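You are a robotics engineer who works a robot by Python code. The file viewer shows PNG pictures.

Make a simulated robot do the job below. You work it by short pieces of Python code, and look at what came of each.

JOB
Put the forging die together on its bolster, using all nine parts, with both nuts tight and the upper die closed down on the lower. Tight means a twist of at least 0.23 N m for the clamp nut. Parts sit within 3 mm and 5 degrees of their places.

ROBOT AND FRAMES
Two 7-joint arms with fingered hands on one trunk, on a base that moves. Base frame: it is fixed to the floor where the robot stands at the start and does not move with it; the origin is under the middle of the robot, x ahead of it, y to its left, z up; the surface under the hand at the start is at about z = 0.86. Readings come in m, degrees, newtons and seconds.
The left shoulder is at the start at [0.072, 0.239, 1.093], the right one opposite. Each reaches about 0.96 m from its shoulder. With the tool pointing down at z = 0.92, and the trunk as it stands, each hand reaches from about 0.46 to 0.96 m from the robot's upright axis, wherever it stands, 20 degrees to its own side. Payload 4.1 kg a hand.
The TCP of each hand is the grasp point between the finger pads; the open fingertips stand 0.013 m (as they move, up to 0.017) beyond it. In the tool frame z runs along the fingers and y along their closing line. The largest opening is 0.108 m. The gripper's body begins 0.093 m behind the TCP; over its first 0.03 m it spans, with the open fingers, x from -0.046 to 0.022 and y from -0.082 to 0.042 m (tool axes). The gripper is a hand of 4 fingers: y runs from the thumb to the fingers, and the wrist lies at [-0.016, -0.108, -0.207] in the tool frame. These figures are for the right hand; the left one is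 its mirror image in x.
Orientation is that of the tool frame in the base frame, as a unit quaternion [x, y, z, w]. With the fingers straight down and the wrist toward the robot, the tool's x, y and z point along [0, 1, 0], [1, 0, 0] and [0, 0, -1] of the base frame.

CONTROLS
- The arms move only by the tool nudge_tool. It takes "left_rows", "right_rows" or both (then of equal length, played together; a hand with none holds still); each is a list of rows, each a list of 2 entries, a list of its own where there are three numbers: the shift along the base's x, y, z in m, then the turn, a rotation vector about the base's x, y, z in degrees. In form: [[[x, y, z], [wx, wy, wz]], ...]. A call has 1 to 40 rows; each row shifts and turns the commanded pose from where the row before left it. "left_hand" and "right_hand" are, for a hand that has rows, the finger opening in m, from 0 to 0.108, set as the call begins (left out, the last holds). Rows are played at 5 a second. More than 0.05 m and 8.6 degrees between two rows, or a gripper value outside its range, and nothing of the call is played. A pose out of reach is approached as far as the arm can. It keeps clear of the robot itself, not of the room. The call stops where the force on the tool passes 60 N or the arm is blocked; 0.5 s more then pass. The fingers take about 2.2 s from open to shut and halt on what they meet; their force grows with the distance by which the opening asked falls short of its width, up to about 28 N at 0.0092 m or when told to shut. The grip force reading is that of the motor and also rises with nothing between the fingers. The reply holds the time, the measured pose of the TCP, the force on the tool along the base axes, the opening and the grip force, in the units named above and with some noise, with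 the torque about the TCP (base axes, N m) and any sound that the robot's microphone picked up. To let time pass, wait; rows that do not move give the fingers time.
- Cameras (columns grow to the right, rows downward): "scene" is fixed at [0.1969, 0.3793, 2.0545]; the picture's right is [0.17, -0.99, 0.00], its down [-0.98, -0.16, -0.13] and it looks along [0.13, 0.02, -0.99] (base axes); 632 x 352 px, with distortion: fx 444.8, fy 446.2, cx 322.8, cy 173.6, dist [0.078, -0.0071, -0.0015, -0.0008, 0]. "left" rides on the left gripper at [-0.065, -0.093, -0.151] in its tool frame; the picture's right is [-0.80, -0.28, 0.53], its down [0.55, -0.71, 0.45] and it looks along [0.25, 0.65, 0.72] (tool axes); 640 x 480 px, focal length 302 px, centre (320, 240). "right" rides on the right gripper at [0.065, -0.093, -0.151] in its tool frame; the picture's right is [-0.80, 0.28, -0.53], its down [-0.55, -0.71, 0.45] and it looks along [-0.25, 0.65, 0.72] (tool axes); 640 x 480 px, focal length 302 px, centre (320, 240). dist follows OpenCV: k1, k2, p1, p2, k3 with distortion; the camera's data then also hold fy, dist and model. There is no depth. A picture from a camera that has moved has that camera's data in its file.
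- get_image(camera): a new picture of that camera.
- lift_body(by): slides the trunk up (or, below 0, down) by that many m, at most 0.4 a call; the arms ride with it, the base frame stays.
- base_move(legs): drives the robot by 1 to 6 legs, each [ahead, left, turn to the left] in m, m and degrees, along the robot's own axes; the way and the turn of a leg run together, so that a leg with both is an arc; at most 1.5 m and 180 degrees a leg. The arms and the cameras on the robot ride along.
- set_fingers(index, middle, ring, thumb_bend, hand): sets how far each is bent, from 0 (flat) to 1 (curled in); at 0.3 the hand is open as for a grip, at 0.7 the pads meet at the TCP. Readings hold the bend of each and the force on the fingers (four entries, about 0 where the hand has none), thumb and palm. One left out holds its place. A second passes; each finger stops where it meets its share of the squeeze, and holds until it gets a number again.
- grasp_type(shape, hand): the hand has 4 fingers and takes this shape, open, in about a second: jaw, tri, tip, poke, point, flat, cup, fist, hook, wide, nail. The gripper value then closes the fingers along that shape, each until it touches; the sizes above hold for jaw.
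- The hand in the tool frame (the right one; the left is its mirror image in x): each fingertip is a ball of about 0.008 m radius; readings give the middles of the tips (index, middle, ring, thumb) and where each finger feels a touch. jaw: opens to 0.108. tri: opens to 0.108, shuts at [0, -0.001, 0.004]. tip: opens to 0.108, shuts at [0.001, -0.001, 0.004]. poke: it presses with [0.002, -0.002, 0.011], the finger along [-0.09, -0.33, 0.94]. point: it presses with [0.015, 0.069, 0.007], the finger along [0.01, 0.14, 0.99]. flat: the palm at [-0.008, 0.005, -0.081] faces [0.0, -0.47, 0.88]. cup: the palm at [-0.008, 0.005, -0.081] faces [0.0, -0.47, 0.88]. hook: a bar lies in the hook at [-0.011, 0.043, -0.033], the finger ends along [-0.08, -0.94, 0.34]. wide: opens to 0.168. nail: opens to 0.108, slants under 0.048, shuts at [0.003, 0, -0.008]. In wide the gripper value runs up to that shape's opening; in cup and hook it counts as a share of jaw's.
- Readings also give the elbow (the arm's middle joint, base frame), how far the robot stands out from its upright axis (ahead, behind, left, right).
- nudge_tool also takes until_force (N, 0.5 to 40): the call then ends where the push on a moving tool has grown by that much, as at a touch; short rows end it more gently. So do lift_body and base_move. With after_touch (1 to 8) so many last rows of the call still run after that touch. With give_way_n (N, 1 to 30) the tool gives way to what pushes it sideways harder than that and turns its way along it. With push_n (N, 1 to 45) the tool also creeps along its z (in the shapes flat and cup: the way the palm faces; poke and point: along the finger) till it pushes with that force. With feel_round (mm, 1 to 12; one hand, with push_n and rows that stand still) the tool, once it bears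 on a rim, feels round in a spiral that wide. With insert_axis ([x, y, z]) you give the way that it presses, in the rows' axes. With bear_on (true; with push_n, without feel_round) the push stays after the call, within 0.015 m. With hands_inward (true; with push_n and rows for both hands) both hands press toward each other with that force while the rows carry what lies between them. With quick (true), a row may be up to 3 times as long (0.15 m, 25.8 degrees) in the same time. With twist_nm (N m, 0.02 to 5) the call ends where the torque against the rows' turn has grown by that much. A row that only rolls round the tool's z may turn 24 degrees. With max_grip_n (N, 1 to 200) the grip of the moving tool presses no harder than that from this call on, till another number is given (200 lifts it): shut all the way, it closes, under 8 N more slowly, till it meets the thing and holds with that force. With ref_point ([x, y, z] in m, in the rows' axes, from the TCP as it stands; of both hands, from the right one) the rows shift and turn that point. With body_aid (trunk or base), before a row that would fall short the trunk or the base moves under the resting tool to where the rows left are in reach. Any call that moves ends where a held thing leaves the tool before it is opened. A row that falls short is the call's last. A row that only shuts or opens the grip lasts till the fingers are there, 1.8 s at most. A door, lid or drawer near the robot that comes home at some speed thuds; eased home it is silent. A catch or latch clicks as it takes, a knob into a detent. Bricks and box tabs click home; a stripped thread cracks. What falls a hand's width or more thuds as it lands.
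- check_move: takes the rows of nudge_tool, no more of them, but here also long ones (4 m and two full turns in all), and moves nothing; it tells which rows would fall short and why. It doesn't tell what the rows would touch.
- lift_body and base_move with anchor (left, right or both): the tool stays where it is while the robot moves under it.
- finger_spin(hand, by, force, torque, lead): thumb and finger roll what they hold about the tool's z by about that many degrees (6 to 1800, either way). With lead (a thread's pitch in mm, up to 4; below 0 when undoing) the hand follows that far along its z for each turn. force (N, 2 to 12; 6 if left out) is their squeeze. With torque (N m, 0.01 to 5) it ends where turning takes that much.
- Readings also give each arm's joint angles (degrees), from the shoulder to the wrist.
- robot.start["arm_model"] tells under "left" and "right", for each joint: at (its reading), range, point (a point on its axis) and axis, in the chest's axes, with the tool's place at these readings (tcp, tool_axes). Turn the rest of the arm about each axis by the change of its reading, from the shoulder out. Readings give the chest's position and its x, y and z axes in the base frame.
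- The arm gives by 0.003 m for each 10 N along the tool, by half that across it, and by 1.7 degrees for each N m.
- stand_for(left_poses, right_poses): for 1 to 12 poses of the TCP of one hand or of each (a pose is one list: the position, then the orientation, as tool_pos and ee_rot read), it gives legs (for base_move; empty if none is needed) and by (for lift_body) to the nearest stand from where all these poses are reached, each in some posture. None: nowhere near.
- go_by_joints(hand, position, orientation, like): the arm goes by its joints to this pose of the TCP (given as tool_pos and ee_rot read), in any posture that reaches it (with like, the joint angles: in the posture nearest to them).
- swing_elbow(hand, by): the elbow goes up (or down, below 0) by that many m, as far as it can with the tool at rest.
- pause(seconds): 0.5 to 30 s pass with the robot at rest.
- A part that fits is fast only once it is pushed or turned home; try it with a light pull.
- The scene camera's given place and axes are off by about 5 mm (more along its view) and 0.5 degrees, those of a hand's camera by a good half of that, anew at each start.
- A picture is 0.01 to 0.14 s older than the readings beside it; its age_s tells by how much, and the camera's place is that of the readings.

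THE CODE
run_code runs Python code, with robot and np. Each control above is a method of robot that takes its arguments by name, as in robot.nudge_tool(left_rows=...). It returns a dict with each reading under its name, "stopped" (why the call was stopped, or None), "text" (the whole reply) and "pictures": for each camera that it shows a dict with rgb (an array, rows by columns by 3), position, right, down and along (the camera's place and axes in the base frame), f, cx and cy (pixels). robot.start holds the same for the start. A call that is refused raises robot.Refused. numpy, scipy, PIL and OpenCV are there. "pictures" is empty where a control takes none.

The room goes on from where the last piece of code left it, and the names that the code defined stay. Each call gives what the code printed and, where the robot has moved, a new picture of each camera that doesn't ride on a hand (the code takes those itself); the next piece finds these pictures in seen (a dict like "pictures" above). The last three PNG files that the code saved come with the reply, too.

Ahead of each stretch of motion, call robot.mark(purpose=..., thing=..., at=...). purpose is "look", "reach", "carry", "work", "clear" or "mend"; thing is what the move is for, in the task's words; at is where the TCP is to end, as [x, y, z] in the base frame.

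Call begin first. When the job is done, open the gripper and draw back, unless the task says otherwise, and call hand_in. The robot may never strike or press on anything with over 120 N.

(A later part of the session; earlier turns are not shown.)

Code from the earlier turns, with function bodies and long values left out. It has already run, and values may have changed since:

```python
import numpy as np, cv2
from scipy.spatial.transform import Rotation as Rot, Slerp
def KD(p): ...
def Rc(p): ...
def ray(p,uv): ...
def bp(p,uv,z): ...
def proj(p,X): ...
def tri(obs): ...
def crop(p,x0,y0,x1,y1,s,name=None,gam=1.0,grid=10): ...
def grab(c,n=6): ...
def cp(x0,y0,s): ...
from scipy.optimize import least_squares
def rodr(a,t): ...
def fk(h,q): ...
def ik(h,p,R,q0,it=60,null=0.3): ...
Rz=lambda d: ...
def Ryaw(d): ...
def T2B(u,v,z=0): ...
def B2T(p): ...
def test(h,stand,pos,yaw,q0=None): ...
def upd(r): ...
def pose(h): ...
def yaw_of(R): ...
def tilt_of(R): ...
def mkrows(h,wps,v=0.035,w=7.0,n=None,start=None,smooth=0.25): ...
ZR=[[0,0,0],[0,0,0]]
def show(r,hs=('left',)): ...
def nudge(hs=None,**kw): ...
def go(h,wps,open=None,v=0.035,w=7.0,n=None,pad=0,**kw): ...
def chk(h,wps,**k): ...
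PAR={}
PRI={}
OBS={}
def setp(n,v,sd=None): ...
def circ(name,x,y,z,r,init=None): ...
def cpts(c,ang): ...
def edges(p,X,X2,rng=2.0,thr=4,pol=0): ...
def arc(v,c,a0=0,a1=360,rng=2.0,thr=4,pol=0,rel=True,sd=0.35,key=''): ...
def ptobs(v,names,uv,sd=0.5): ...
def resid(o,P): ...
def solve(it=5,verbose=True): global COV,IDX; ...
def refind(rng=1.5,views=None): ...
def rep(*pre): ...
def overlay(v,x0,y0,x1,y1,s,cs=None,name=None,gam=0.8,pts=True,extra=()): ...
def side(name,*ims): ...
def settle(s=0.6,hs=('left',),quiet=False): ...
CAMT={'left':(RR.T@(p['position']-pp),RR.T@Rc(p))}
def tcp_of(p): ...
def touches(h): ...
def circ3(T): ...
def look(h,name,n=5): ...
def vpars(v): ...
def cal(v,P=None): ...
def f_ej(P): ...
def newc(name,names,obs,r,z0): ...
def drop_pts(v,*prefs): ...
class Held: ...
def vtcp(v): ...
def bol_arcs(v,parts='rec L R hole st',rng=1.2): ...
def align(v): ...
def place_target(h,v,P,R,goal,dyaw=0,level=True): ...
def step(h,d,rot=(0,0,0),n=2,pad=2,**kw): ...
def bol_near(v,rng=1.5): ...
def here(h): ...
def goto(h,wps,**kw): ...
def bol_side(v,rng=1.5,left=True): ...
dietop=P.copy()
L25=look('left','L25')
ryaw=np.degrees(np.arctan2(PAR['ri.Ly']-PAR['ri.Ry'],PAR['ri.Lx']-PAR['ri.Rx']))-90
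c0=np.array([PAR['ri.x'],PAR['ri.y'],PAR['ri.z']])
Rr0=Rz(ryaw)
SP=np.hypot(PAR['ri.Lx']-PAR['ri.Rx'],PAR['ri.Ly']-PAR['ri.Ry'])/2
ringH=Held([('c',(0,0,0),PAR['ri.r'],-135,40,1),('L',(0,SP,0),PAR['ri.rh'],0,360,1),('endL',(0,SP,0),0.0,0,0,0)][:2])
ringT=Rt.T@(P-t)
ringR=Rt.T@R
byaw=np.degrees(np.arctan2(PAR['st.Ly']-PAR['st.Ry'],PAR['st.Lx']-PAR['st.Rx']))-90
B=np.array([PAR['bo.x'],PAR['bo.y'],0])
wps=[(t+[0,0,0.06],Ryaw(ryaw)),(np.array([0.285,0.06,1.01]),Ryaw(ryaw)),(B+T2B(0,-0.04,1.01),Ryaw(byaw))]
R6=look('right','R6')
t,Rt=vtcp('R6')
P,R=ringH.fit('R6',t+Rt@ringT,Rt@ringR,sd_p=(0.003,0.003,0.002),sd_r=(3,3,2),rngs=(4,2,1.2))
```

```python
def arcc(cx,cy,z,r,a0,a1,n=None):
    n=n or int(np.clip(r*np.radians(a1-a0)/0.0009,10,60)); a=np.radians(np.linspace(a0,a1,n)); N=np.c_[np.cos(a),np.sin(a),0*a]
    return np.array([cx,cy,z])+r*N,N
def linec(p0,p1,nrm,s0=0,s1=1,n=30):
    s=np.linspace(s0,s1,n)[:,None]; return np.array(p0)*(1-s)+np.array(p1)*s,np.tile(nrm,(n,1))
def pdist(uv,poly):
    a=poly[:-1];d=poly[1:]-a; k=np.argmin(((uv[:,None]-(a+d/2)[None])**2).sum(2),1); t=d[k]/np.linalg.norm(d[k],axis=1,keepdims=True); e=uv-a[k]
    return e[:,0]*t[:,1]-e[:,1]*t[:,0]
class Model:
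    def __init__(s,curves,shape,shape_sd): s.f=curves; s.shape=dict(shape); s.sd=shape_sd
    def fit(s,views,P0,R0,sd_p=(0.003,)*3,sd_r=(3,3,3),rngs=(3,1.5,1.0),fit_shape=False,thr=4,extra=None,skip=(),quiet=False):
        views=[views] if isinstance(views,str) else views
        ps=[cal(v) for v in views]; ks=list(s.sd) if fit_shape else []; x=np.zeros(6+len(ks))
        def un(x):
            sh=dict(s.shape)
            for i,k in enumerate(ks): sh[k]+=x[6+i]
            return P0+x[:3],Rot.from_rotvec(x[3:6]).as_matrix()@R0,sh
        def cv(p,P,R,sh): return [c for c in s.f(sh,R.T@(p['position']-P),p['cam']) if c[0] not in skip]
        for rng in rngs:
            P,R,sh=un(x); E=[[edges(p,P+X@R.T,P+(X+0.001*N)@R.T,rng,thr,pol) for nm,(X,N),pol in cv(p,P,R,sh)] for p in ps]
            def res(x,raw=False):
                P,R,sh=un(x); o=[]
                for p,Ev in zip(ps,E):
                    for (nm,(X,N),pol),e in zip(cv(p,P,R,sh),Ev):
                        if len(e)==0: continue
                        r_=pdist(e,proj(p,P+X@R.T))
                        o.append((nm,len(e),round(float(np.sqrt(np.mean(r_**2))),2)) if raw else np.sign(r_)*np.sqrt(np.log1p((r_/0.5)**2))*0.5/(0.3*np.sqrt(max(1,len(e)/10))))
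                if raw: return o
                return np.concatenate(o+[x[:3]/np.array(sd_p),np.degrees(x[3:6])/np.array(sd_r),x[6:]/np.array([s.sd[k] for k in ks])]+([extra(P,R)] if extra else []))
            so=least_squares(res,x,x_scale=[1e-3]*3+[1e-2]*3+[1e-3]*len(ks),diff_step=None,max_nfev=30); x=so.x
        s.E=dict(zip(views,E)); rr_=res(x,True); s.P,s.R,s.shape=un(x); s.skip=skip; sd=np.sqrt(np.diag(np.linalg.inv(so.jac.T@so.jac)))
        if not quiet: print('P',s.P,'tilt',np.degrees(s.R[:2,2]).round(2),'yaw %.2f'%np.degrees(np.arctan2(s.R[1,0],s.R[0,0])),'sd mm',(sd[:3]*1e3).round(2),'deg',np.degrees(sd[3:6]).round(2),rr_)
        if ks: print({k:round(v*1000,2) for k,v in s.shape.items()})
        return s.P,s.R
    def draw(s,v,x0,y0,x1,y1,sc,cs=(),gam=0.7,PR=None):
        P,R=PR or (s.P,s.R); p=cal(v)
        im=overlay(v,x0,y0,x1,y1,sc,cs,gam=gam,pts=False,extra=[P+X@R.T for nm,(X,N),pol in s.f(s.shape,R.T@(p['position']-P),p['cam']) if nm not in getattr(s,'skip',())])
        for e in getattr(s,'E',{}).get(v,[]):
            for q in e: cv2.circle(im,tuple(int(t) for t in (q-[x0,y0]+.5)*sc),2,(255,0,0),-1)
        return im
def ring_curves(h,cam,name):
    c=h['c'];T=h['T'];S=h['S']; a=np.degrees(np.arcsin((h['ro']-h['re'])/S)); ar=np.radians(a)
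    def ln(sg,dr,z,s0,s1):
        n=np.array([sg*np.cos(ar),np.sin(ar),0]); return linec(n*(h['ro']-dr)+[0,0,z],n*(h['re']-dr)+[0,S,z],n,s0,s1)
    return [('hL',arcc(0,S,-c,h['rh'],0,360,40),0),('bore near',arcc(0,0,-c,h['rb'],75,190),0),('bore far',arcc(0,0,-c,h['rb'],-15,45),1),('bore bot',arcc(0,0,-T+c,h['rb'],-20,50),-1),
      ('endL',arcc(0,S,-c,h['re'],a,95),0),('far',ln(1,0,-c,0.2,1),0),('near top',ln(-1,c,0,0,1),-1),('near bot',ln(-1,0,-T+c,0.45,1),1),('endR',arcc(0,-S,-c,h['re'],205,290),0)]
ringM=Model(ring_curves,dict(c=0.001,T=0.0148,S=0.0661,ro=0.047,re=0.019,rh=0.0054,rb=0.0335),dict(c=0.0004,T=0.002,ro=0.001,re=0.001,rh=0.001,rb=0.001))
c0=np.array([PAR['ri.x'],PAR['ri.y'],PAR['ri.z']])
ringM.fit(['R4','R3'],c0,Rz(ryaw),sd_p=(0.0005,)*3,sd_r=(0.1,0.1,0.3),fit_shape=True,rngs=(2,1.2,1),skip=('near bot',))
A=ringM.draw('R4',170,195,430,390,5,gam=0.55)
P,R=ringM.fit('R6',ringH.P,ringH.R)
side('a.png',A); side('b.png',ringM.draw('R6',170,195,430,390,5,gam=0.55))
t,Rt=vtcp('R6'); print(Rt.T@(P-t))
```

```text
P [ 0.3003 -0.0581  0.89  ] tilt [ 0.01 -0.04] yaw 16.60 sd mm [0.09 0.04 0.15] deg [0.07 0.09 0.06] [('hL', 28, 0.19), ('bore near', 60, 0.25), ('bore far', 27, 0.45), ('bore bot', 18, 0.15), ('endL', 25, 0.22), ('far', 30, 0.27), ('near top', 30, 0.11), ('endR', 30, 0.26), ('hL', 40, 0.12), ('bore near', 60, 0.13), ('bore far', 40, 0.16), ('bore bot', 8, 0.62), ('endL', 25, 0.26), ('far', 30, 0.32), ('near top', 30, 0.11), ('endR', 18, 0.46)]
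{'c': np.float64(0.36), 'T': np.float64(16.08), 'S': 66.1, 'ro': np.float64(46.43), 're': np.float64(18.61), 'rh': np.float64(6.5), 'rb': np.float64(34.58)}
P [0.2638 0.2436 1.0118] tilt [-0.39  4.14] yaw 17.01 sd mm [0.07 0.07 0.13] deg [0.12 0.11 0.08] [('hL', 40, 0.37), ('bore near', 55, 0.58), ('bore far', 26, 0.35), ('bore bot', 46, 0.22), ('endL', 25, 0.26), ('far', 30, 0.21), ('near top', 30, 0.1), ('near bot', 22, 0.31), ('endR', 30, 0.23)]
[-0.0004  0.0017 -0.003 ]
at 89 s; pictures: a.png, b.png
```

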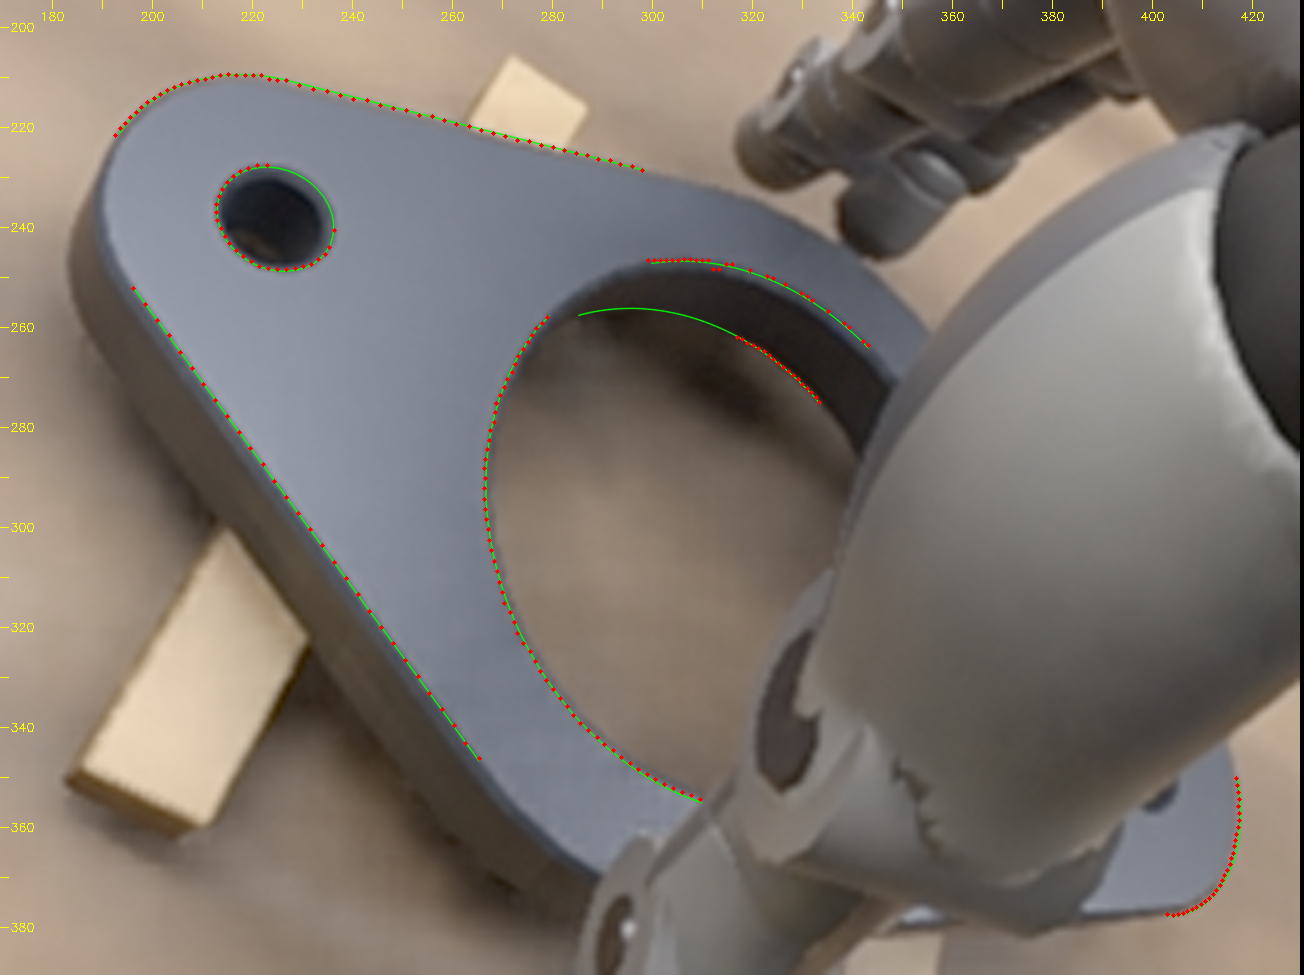

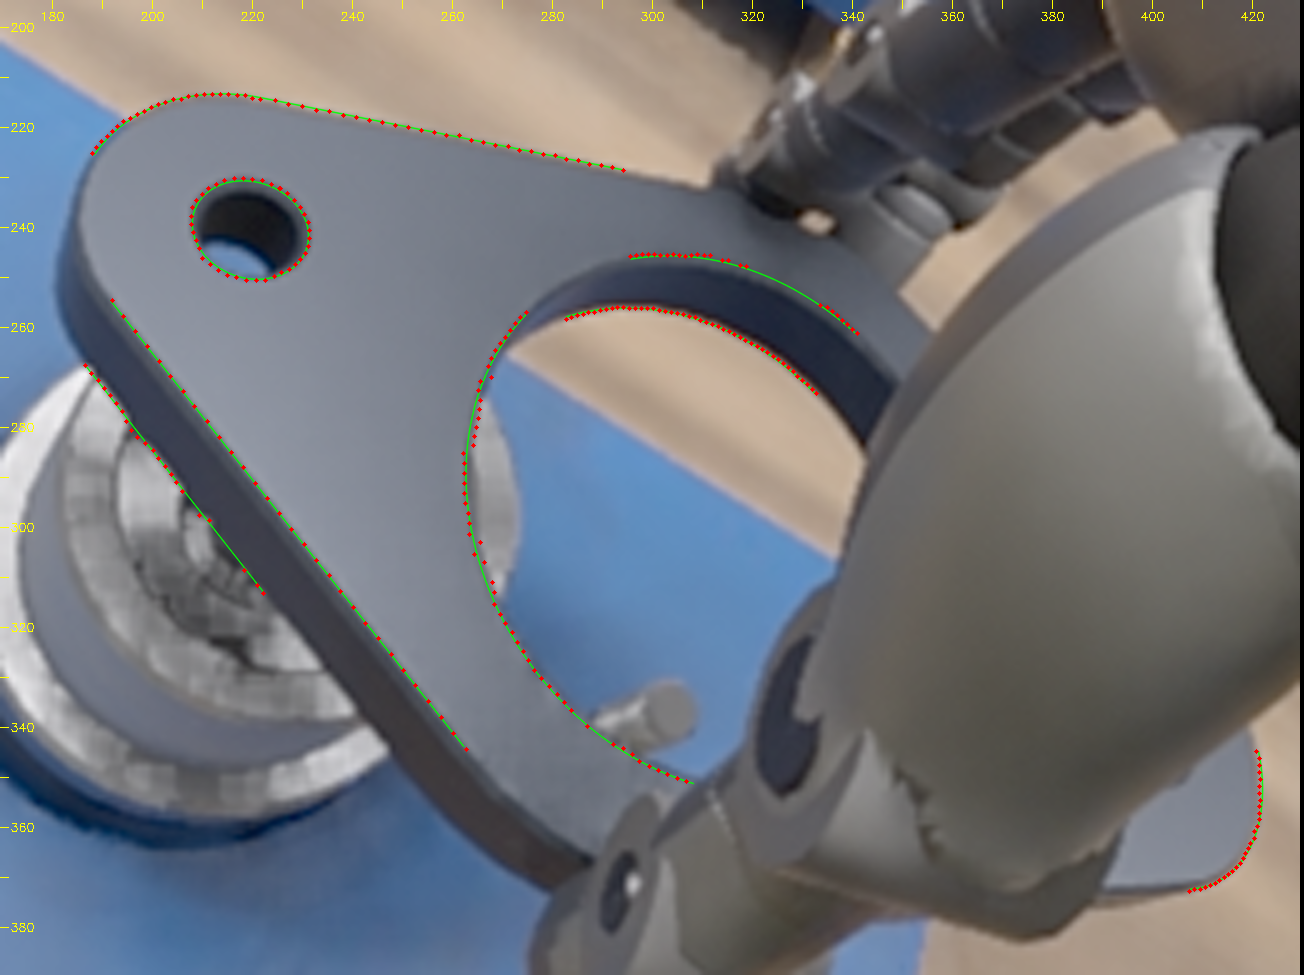

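```python
def oyaw(R): return np.degrees(np.arctan2(R[1,0],R[0,0]))
def carry_to(h,v,P,R,goal,yaw=None,via=0.0,level=1.0,**kw):
    t,Rt=vtcp(v); A=Rot.from_rotvec(Rot.from_matrix(align(R[:,2])).as_rotvec()*level).as_matrix()
    dR=(Rz(yaw-oyaw(A@R)) if yaw is not None else np.eye(3))@A; tn=np.array(goal)-dR@(P-t)
    wps=([(tn+[0,0,via],dR@Rt)] if via else [])+[(tn,dR@Rt)]
    kw[h+'_rows']=mkrows(h,wps,kw.pop('v_',0.015),kw.pop('w',3),start=(t,Rt))+[ZR]*kw.pop('pad',2)
    return nudge(**kw)
T_RING=0.0155
ringT=Rt.T@(P-t); ringR=Rt.T@R
byaw=np.degrees(np.arctan2(PAR['st.Ly']-PAR['st.Ry'],PAR['st.Lx']-PAR['st.Rx']))-90
goal=np.array([PAR['bo.x'],PAR['bo.y'],dietop[2]+T_RING+0.005])
r=carry_to('right','R6',P,R,goal,byaw,via=0.018)
R7=look('right','R7'); bol_arcs('R7','L',2); arc('R7','st.L',0,360,2,pol=-1)
overlay('R7',60,140,450,470,4,['st.L','st.R','bo.pL','bo.pR','d2.top'],name='b.png',gam=0.7)
t,Rt=vtcp('R7'); P,R=ringM.fit('R7',t+Rt@ringT,Rt@ringR)
side('a.png',ringM.draw('R7',170,195,430,390,5,gam=0.55)); print(Rt.T@(P-t), goal-P)
```

```text
t 91.1 stopped: None
right pos [0.2466, 0.2826, 0.9766] yaw 16.74 tilt [-0.43  4.03] F [0.2, -0.1, -8.0] M [0.01, 0.02, -0.04] open 0.0984 grip 24.5
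   ff [7.0, 12.6, 0.0, 0.0, 19.7, 0.0] tips [[0.0096, 0.0534, 0.0045], [-0.0088, 0.0525, 0.0053], [-0.0271, -0.0044, -0.0713], [-0.0059, -0.0507, 0.0041]] 
   q [54.0, 24.1, -66.5, 110.1, -157.1, 88.8, -99.8] elbow [0.2163, -0.111, 1.1849]
  | right_touch: [[0.0091, 0.0468, 0.0014], [-0.0079, 0.0474, 0.0049], -, [-0.0047, -0.0459, 0.003]]
  | right joints allow a turn about the tool's z of: [320.0, -60.0]
R7 tcp [0.2488 0.2804 0.9767] vs reading (mm) [ 2.2 -2.2  0.1] deg [ 0.    0.05 -0.  ] sd 0.0
P [0.249  0.2813 0.9798] tilt [-0.29  1.27] yaw 17.32 sd mm [0.07 0.09 0.13] deg [0.14 0.12 0.09] [('hL', 40, 0.38), ('bore near', 50, 0.72), ('bore far', 31, 0.41), ('bore bot', 46, 0.24), ('endL', 24, 0.26), ('far', 30, 0.34), ('near top', 30, 0.12), ('near bot', 15, 0.17), ('endR', 30, 0.2)]
[-0.0005  0.0013 -0.0032] [0.001  0.0005 0.0008]
at 91 s; pictures: scene, b.png, a.png
```

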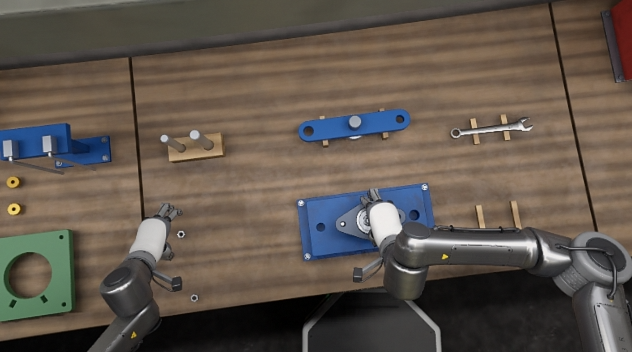

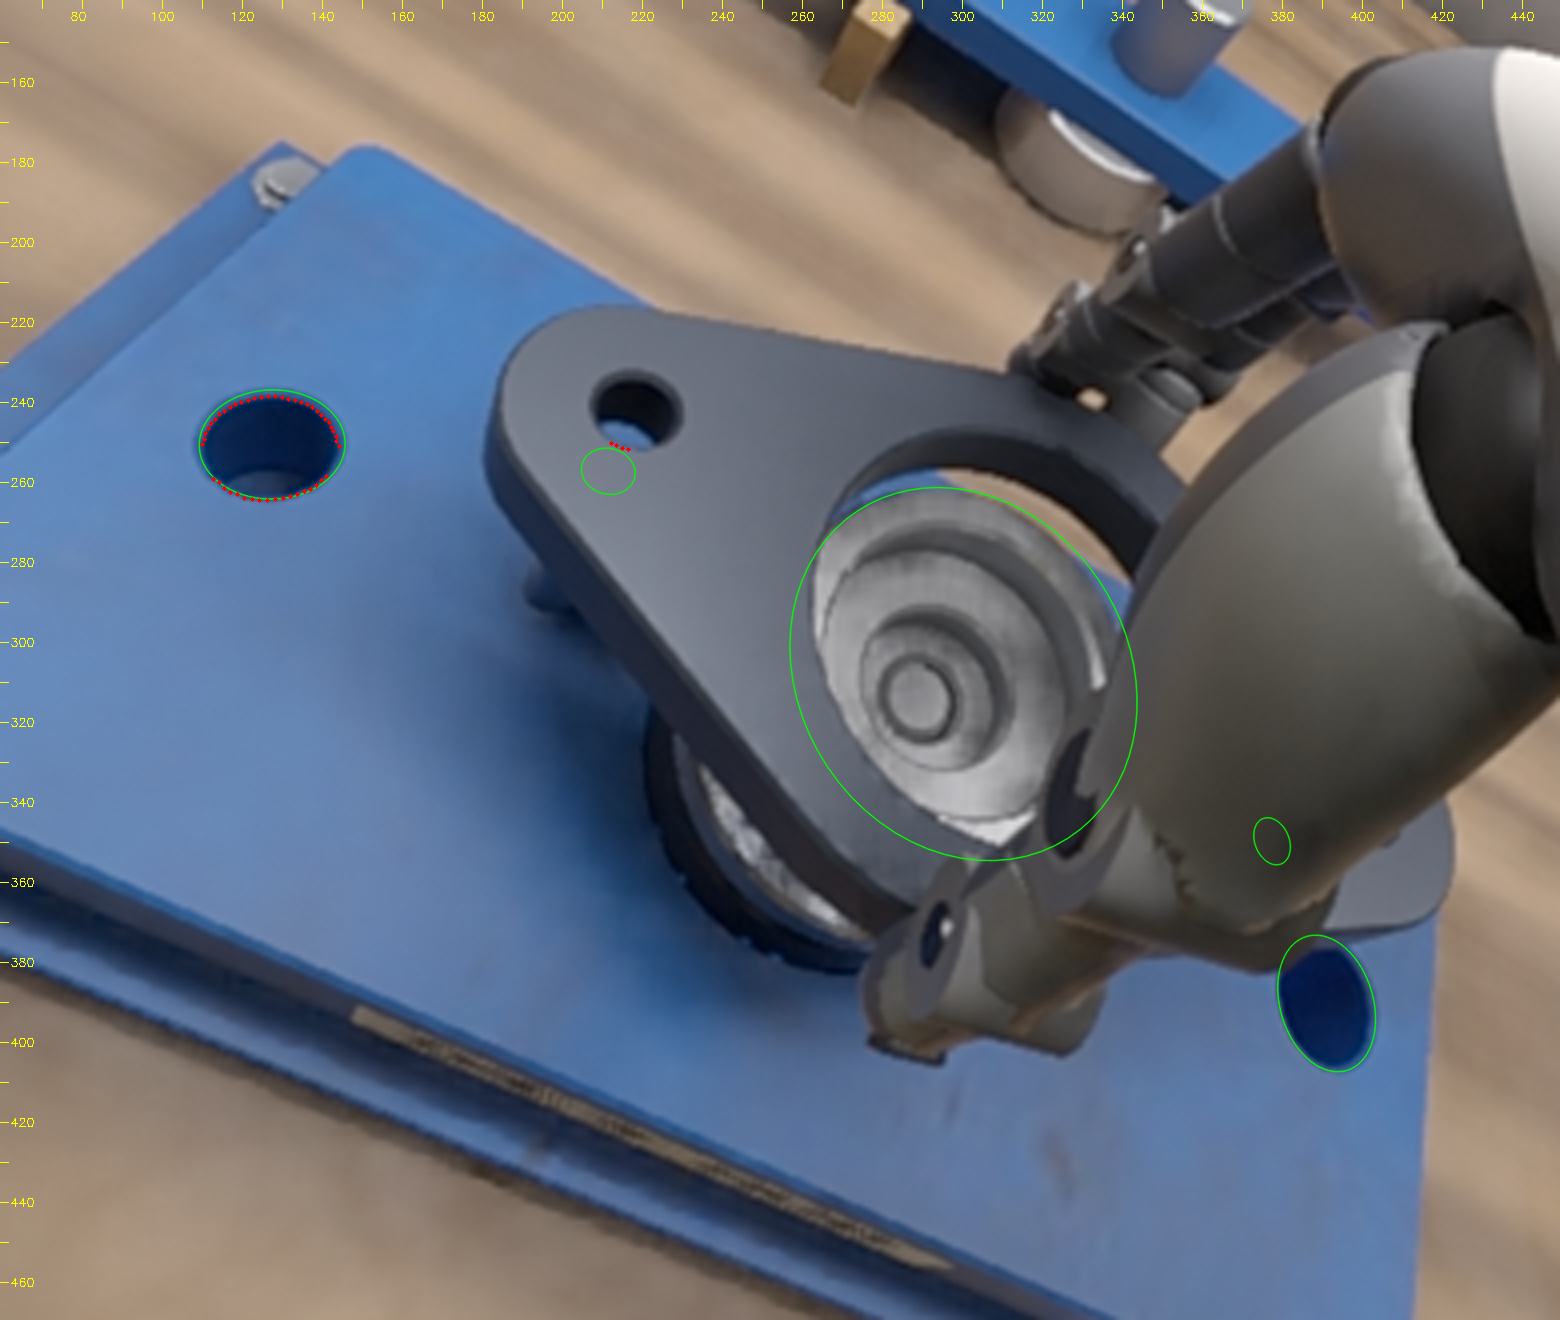

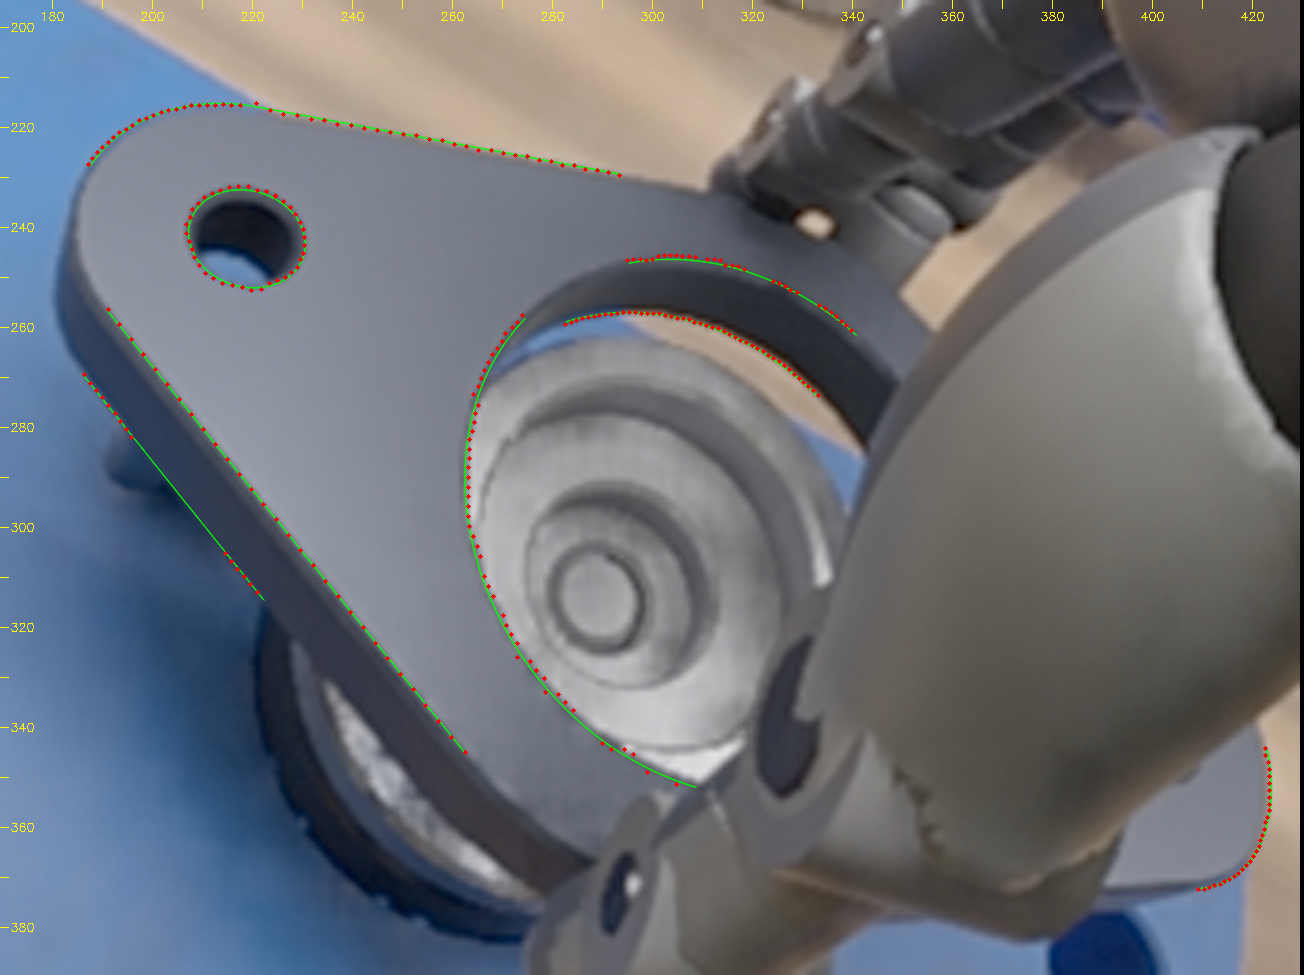

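```python
del OBS[('R7','st.L','')]
arc('R7','bo.pRi',190,270,1.5,pol=1); arc('R7','bo.pRi',270,360,1.5,pol=1,key='b')
circ('d2.rim','d2.x','d2.y','d2.zc','die.ro',(0,0,dietop[2]-0.0015,0)); PRI['d2.x']=(dietop[0]+0.0002,0.0005);PRI['d2.y']=(dietop[1],0.0005);PRI['d2.zc']=(dietop[2]-0.0015,0.002)
arc('R7','d2.rim',-25,55,1.5,rel=False)
solve(3,verbose=False); refind(1.2,['R7']); solve(2,verbose=6); rep('d2','bo.x','bo.y','R7')
t,Rt=vtcp('R7'); P,R=ringM.fit('R7',t+Rt@ringT,Rt@ringR); ringT=Rt.T@(P-t); ringR=Rt.T@R
goal=np.array([PAR['bo.x'],PAR['bo.y'],P[2]]); print(goal-P, byaw-oyaw(R))
A=align(R[:,2]); dR=Rz(byaw-oyaw(A@R))@A; rv=np.degrees(Rot.from_matrix(dR).as_rotvec())
mid=P-R[:,2]*0.010; d=np.array([PAR['bo.x'],PAR['bo.y'],mid[2]])-dR@(mid-t)-t; print(d,rv)
r=step('right',d+[0,0,-0.001],rv,n=2,pad=1)
R8=look('right','R8'); bol_arcs('R8','L',2); arc('R8','bo.pRi',190,360,1.5,pol=1); arc('R8','d2.rim',-25,55,1.5,rel=False)
solve(3,verbose=False); refind(1.2,['R8']); solve(2,verbose=4)
t,Rt=vtcp('R8'); P,R=ringM.fit('R8',t+Rt@ringT,Rt@ringR); ringT=Rt.T@(P-t); ringR=Rt.T@R
for nm,sg in (('L',1),('R',-1)): print(nm,np.array([PAR[f'st.{nm}x'],PAR[f'st.{nm}y'],PAR['st.z']])-(P+R@[0,sg*SP,-T_RING]))
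```

```text
R2/ri.eR:0.25(24) R7/bo.pLi:0.16(31) R7/bo.pL:0.30(18) R7/bo.pRi:0.29(9) R7/bo.pRi:0.20(7) R7/d2.rim:0.26(53)
d2.x=0.2501(0.5)  d2.y=0.2817(0.4)  d2.z=0.9601(50.0)  d2.zc=0.9581(1.5)
bo.x=0.2500(0.7)
bo.y=0.2815(0.4)
R7.t0=0.0000(0.3)  R7.r0=0.0002(0.9)  R7.t1=-0.0001(0.3)  R7.r1=-0.0000(0.9)  R7.t2=0.0002(0.3)  R7.r2=0.0005(0.8)
P [0.2495 0.281  0.9799] tilt [-0.29  1.21] yaw 17.32 sd mm [0.07 0.09 0.12] deg [0.14 0.12 0.09] [('hL', 40, 0.38), ('bore near', 49, 0.71), ('bore far', 31, 0.4), ('bore bot', 46, 0.25), ('endL', 24, 0.26), ('far', 30, 0.33), ('near top', 30, 0.12), ('near bot', 15, 0.17), ('endR', 30, 0.21)]
[0.0005 0.0005 0.    ] -0.546326862004598
[0.0005 0.0006 0.    ] [ 1.2102  0.2825 -0.5472]
t 92.2 stopped: None
right pos [0.2483, 0.2821, 0.976] yaw 15.84 tilt [-0.81  5.2 ] F [0.3, -0.2, -8.5] M [-0.01, 0.02, 0.0] open 0.0991 grip 23.6
   ff [6.7, 12.5, 0.0, 0.0, 19.4, 0.0] tips [[0.0096, 0.0534, 0.0045], [-0.0088, 0.0525, 0.0053], [-0.0271, -0.0044, -0.0713], [-0.0059, -0.0507, 0.0041]] 
   q [53.4, 24.3, -66.1, 110.2, -157.4, 88.2, -98.9] elbow [0.2149, -0.1119, 1.1813]
  | right_touch: [[0.0086, 0.0462, 0.0016], [-0.0079, 0.0464, 0.0054], -, [-0.0052, -0.0455, 0.0009]]
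  | right joints allow a turn about the tool's z of: [320.0, -60.0]
R8 tcp [0.2477 0.2832 0.9767] vs reading (mm) [-0.6  1.1  0.7] deg [0.05 0.   0.01] sd 0.0
R8/bo.pLi:0.13(31) R8/bo.pL:0.29(18) R8/bo.pRi:0.32(21) R8/d2.rim:0.45(55)
P [0.2499 0.2819 0.9794] tilt [-0.16  0.85] yaw 16.38 sd mm [0.07 0.08 0.12] deg [0.14 0.12 0.09] [('hL', 40, 0.35), ('bore near', 47, 0.69), ('bore far', 34, 0.31), ('bore bot', 46, 0.22), ('endL', 24, 0.27), ('far', 30, 0.27), ('near top', 30, 0.1), ('near bot', 14, 0.19), ('endR', 30, 0.33)]
L [-0.0004 -0.0003 -0.0068]
R [ 0.0005  0.     -0.0088]
at 92 s; pictures: scene
```

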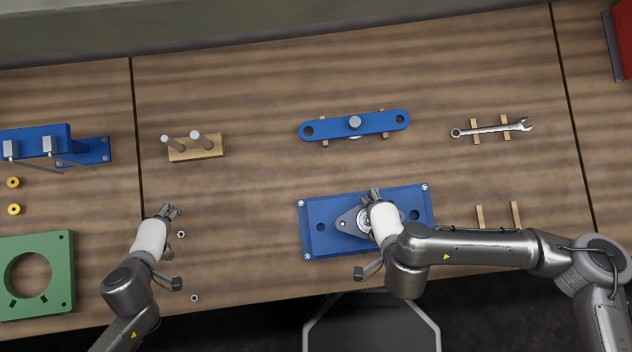

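```python
rows=[[[0,0,-0.003],[0,0,0]]]*11+[[[0,0,-0.0015],[0,0,0]]]*6
r=nudge(right_rows=rows,until_force=7)
R9=look('right','R9'); bol_arcs('R9','L',2); solve(3,verbose=False); refind(1.2,['R9']); solve(2,verbose=2)
t,Rt=vtcp('R9'); P,R=ringM.fit('R9',t+Rt@ringT,Rt@ringR,skip=('bore far','bore bot','hL','bore near'))
print('bottom z',P[2]-T_RING,'flange top',dietop[2]-(PAR['die.zt']-PAR['die.zf']))
side('a.png',ringM.draw('R9',130,160,450,420,5,['st.L','bo.pL'],gam=0.6))
```

```text
t 95.8 stopped: stopped in row 15 (right hand): the force on the tool changed by as much as was asked; the commanded pose now lies on the row's line, as far along as the tool got
right pos [0.2487, 0.2824, 0.942] yaw 15.65 tilt [-0.59  6.04] F [1.2, -0.4, -3.6] M [0.07, -0.09, 0.0] open 0.0989 grip 24.3
   ff [8.5, 12.1, 0.0, 0.0, 19.2, 0.1] tips [[0.01, 0.0523, 0.0058], [-0.0087, 0.0511, 0.0055], [-0.0271, -0.0044, -0.0713], [-0.0052, -0.0516, 0.0039]] 
   q [51.2, 24.0, -68.8, 107.5, -160.7, 83.9, -97.8] elbow [0.208, -0.115, 1.17]
  | right_touch: [[0.0073, 0.046, 0.0026], [-0.0086, 0.0464, 0.0051], -, [-0.0046, -0.0463, 0.0009]]
  | right joints allow a turn about the tool's z of: [320.0, -60.0]
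  | stopped in row 15 (right hand): the force on the tool changed by as much as was asked; the commanded pose now lies on the row's line, as far along as the tool got
R9 tcp [0.249  0.2819 0.9426] vs reading (mm) [ 0.3 -0.5  0.6] deg [-0.15 -0.05  0.18] sd 0.0
R9/bo.pLi:0.13(35) R9/bo.pL:0.18(21)
P [0.2497 0.2824 0.9442] tilt [0.23 0.54] yaw 16.33 sd mm [0.09 0.17 0.1 ] deg [0.24 0.18 0.12] [('endL', 25, 0.12), ('far', 30, 0.21), ('near top', 30, 0.18), ('near bot', 6, 0.11), ('endR', 30, 0.31)]
bottom z 0.9287189593240102 flange top 0.9289122582934632
at 96 s; pictures: scene, a.png
```

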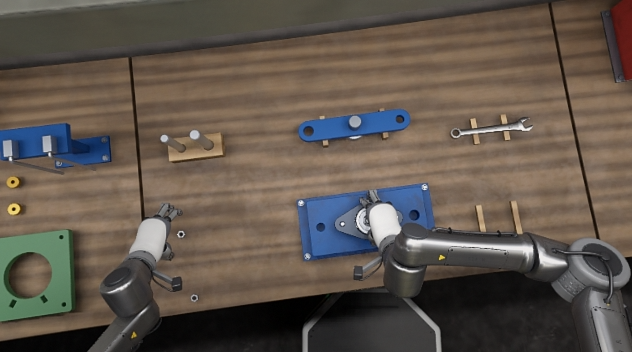

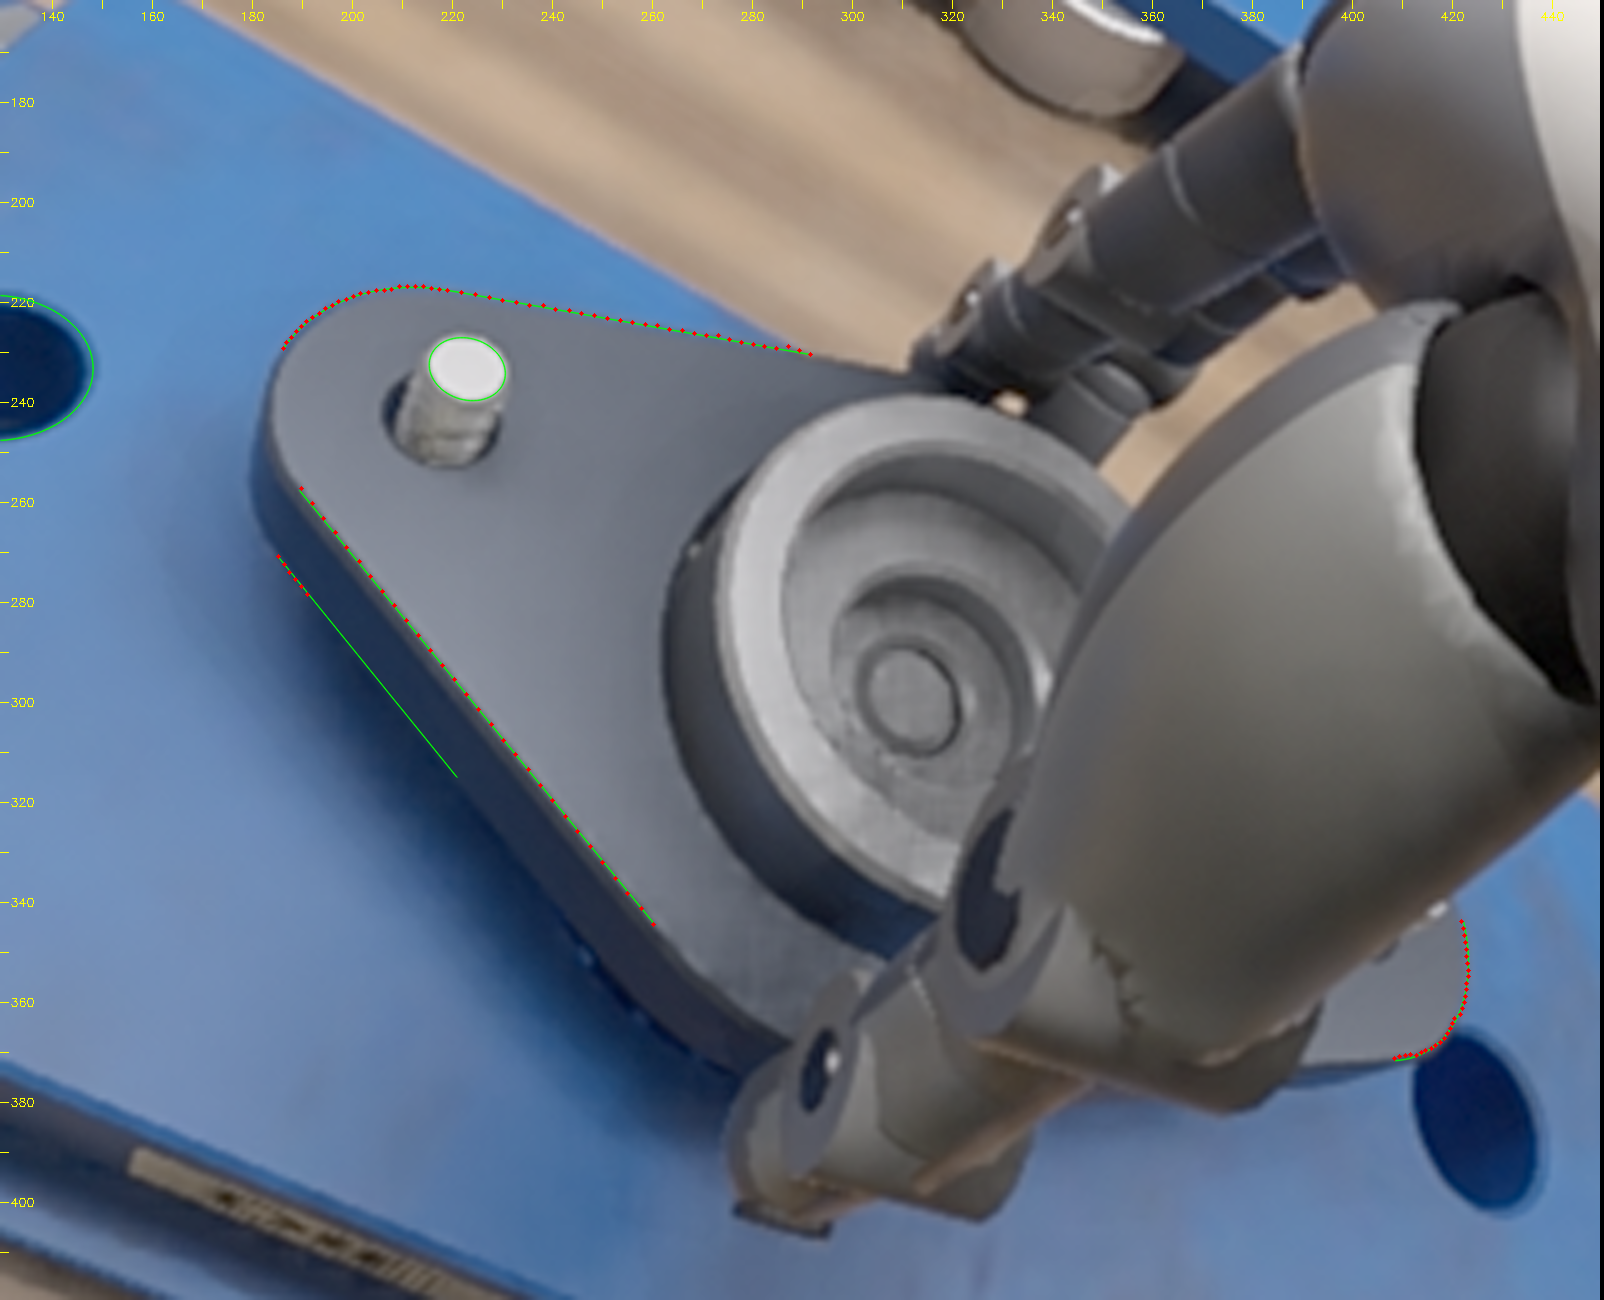

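```python
ringtop=P.copy()
def virt(h,pos,R):
    t,Rtc=CAMT[h]; M=R@Rtc; return dict(position=pos+R@t,right=M[:,0],down=M[:,1],along=M[:,2],f=302.3,cx=320,cy=240)
SL=np.array([PAR['st.Lx'],PAR['st.Ly'],PAR['st.z']]);SR=np.array([PAR['st.Rx'],PAR['st.Ry'],PAR['st.z']])
PLt=np.array([PAR['bo.Lx'],PAR['bo.Ly'],1.03]);PRt=np.array([PAR['bo.Rx'],PAR['bo.Ry'],1.03])
for u,v,z,yw in [(0.30,-0.13,1.05,45),(0.33,-0.13,1.08,45),(0.30,-0.13,1.1,55),(0.27,-0.15,1.1,45),(0.36,-0.12,1.1,60)]:
    print((u,v,z,yw),proj(virt('right',T2B(u,v,z),Ryaw(yw)),np.array([SR,SL,PRt,PLt])).round().tolist())
side('a.png',crop(L25,340,303,380,345,24,None,1.0))
```

```text
(0.3, -0.13, 1.05, 45) [[125.0, 94.0], [57.0, -9.0], [168.0, 72.0], [17.0, -150.0]]
(0.33, -0.13, 1.08, 45) [[90.0, 120.0], [23.0, 16.0], [124.0, 104.0], [-23.0, -120.0]]
(0.3, -0.13, 1.1, 55) [[167.0, 131.0], [130.0, 48.0], [199.0, 122.0], [120.0, -47.0]]
(0.27, -0.15, 1.1, 45) [[141.0, 114.0], [84.0, 27.0], [179.0, 100.0], [55.0, -82.0]]
(0.36, -0.12, 1.1, 60) [[132.0, 136.0], [108.0, 49.0], [154.0, 126.0], [99.0, -50.0]]
at 96 s; pictures: a.png
```

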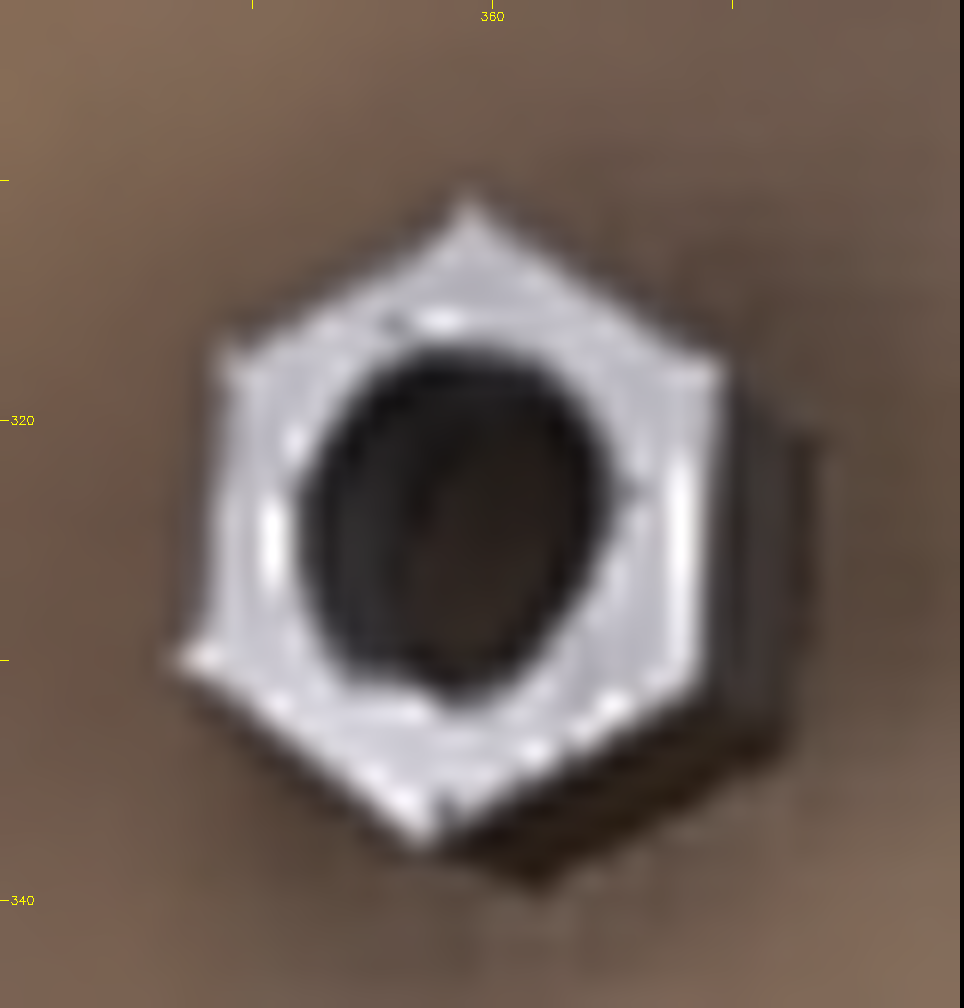

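```python
Nn=cp(340,303,24); p=cal('L25')
top=[Nn(*q) for q in [(468,200),(725,365),(697,680),(425,845),(178,660),(222,355)]]; bot=[Nn(*q) for q in [(815,435),(785,755),(540,890)]]
ZT=0.8655
for hN in (0.007,0.008,0.009):
    X=bp(p,top,ZT+hN); Xb=bp(p,bot,ZT); cN=X.mean(0); an=np.degrees(np.arctan2(X[:,1]-cN[1],X[:,0]-cN[0]))
    print(hN,cN,np.linalg.norm(X-cN,axis=1).mean(),((an+30)%60).round(1),((X[1:4]-Xb)[:,:2].mean(0)*1e3).round(2))
pr,Rr=here('right')
park=T2B(0.30,-0.13,1.10)
wps=[(pr+[0,0,0.05],Rr),(pr+T2B(0,-0.10,0.12),Ryaw(25)),(park,Ryaw(52))]
chk('right',wps)
robot.mark(purpose='clear',thing='clamp ring',at=park.round(3).tolist())
r=nudge(right_rows=[ZR]*3+mkrows('right',wps,start=(pr,Rr))+[ZR],right_hand=0.108)
R10=look('right','R10')
robot.mark(purpose='reach',thing='first nut',at=[0.139,0.753,0.868])
r=upd(robot.grasp_type(shape='nail',hand='left')); show(r)
overlay('R10',40,0,300,220,6,name='a.png',cs=['st.L','st.R','bo.pL','bo.pR'])
```

```text
0.007 [0.139  0.7531 0.8725] 0.009810615592269806 [11.7  7.9 11.1 10.9  7.7 10. ] [0.29 0.01]
0.008 [0.1386 0.7527 0.8735] 0.009762239298350432 [11.7  7.9 11.1 10.9  7.7 10. ] [-0.08 -0.36]
0.009 [0.1382 0.7523 0.8745] 0.009713863004431075 [11.7  7.9 11.1 10.9  7.7 10. ] [-0.45 -0.73]
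every row is in reach
right fingertips at the last pose, as now bent (base frame): [[0.348, 0.01, 1.094], [0.362, -0.002, 1.095], [0.342, -0.056, 1.171], [0.297, -0.082, 1.096]]
t 101.6 stopped: None
right pos [0.3231, -0.0357, 1.1] yaw 51.46 tilt [ 0.46 -0.77] F [-1.1, -0.7, 0.8] M [-0.02, 0.0, -0.03] open 0.1055 grip 0.2
   ff [0.0, 0.1, 0.0, 0.0, 0.0, 0.1] tips [[0.0099, 0.0591, 0.0042], [-0.0087, 0.0624, 0.0038], [-0.027, -0.0071, -0.0597], [-0.0069, -0.0613, 0.0016]] 
   q [96.3, 82.4, -119.5, 114.9, -91.8, 18.0, -171.8] elbow [0.1328, -0.365, 1.5042]
  | right joints allow a turn about the tool's z of: [0.0, 0.0]
R10 tcp [ 0.324  -0.0354  1.1009] vs reading (mm) [0.9 0.3 0.9] deg [ 0.02 -0.13 -0.04] sd 0.0
t 102.5 stopped: None
left pos [0.139, 0.7512, 0.9255] yaw 9.41 tilt [ 0.03 -0.32] F [-0.7, 1.3, 0.2] M [0.03, -0.01, 0.02] open 0.1044 grip 0.1
   ff [0.0, 0.0, 0.0, 0.0, 0.0, 0.0] tips [[0.0002, 0.0611, 0.003], [0.0089, -0.0045, -0.0508], [0.0271, -0.0078, -0.0596], [0.007, -0.0609, 0.0019]] 
   q [1.3, 87.3, -49.3, 105.9, 15.0, -18.4, 74.1] elbow [-0.2464, 0.7571, 1.3361]
at 103 s; pictures: scene, a.png
```

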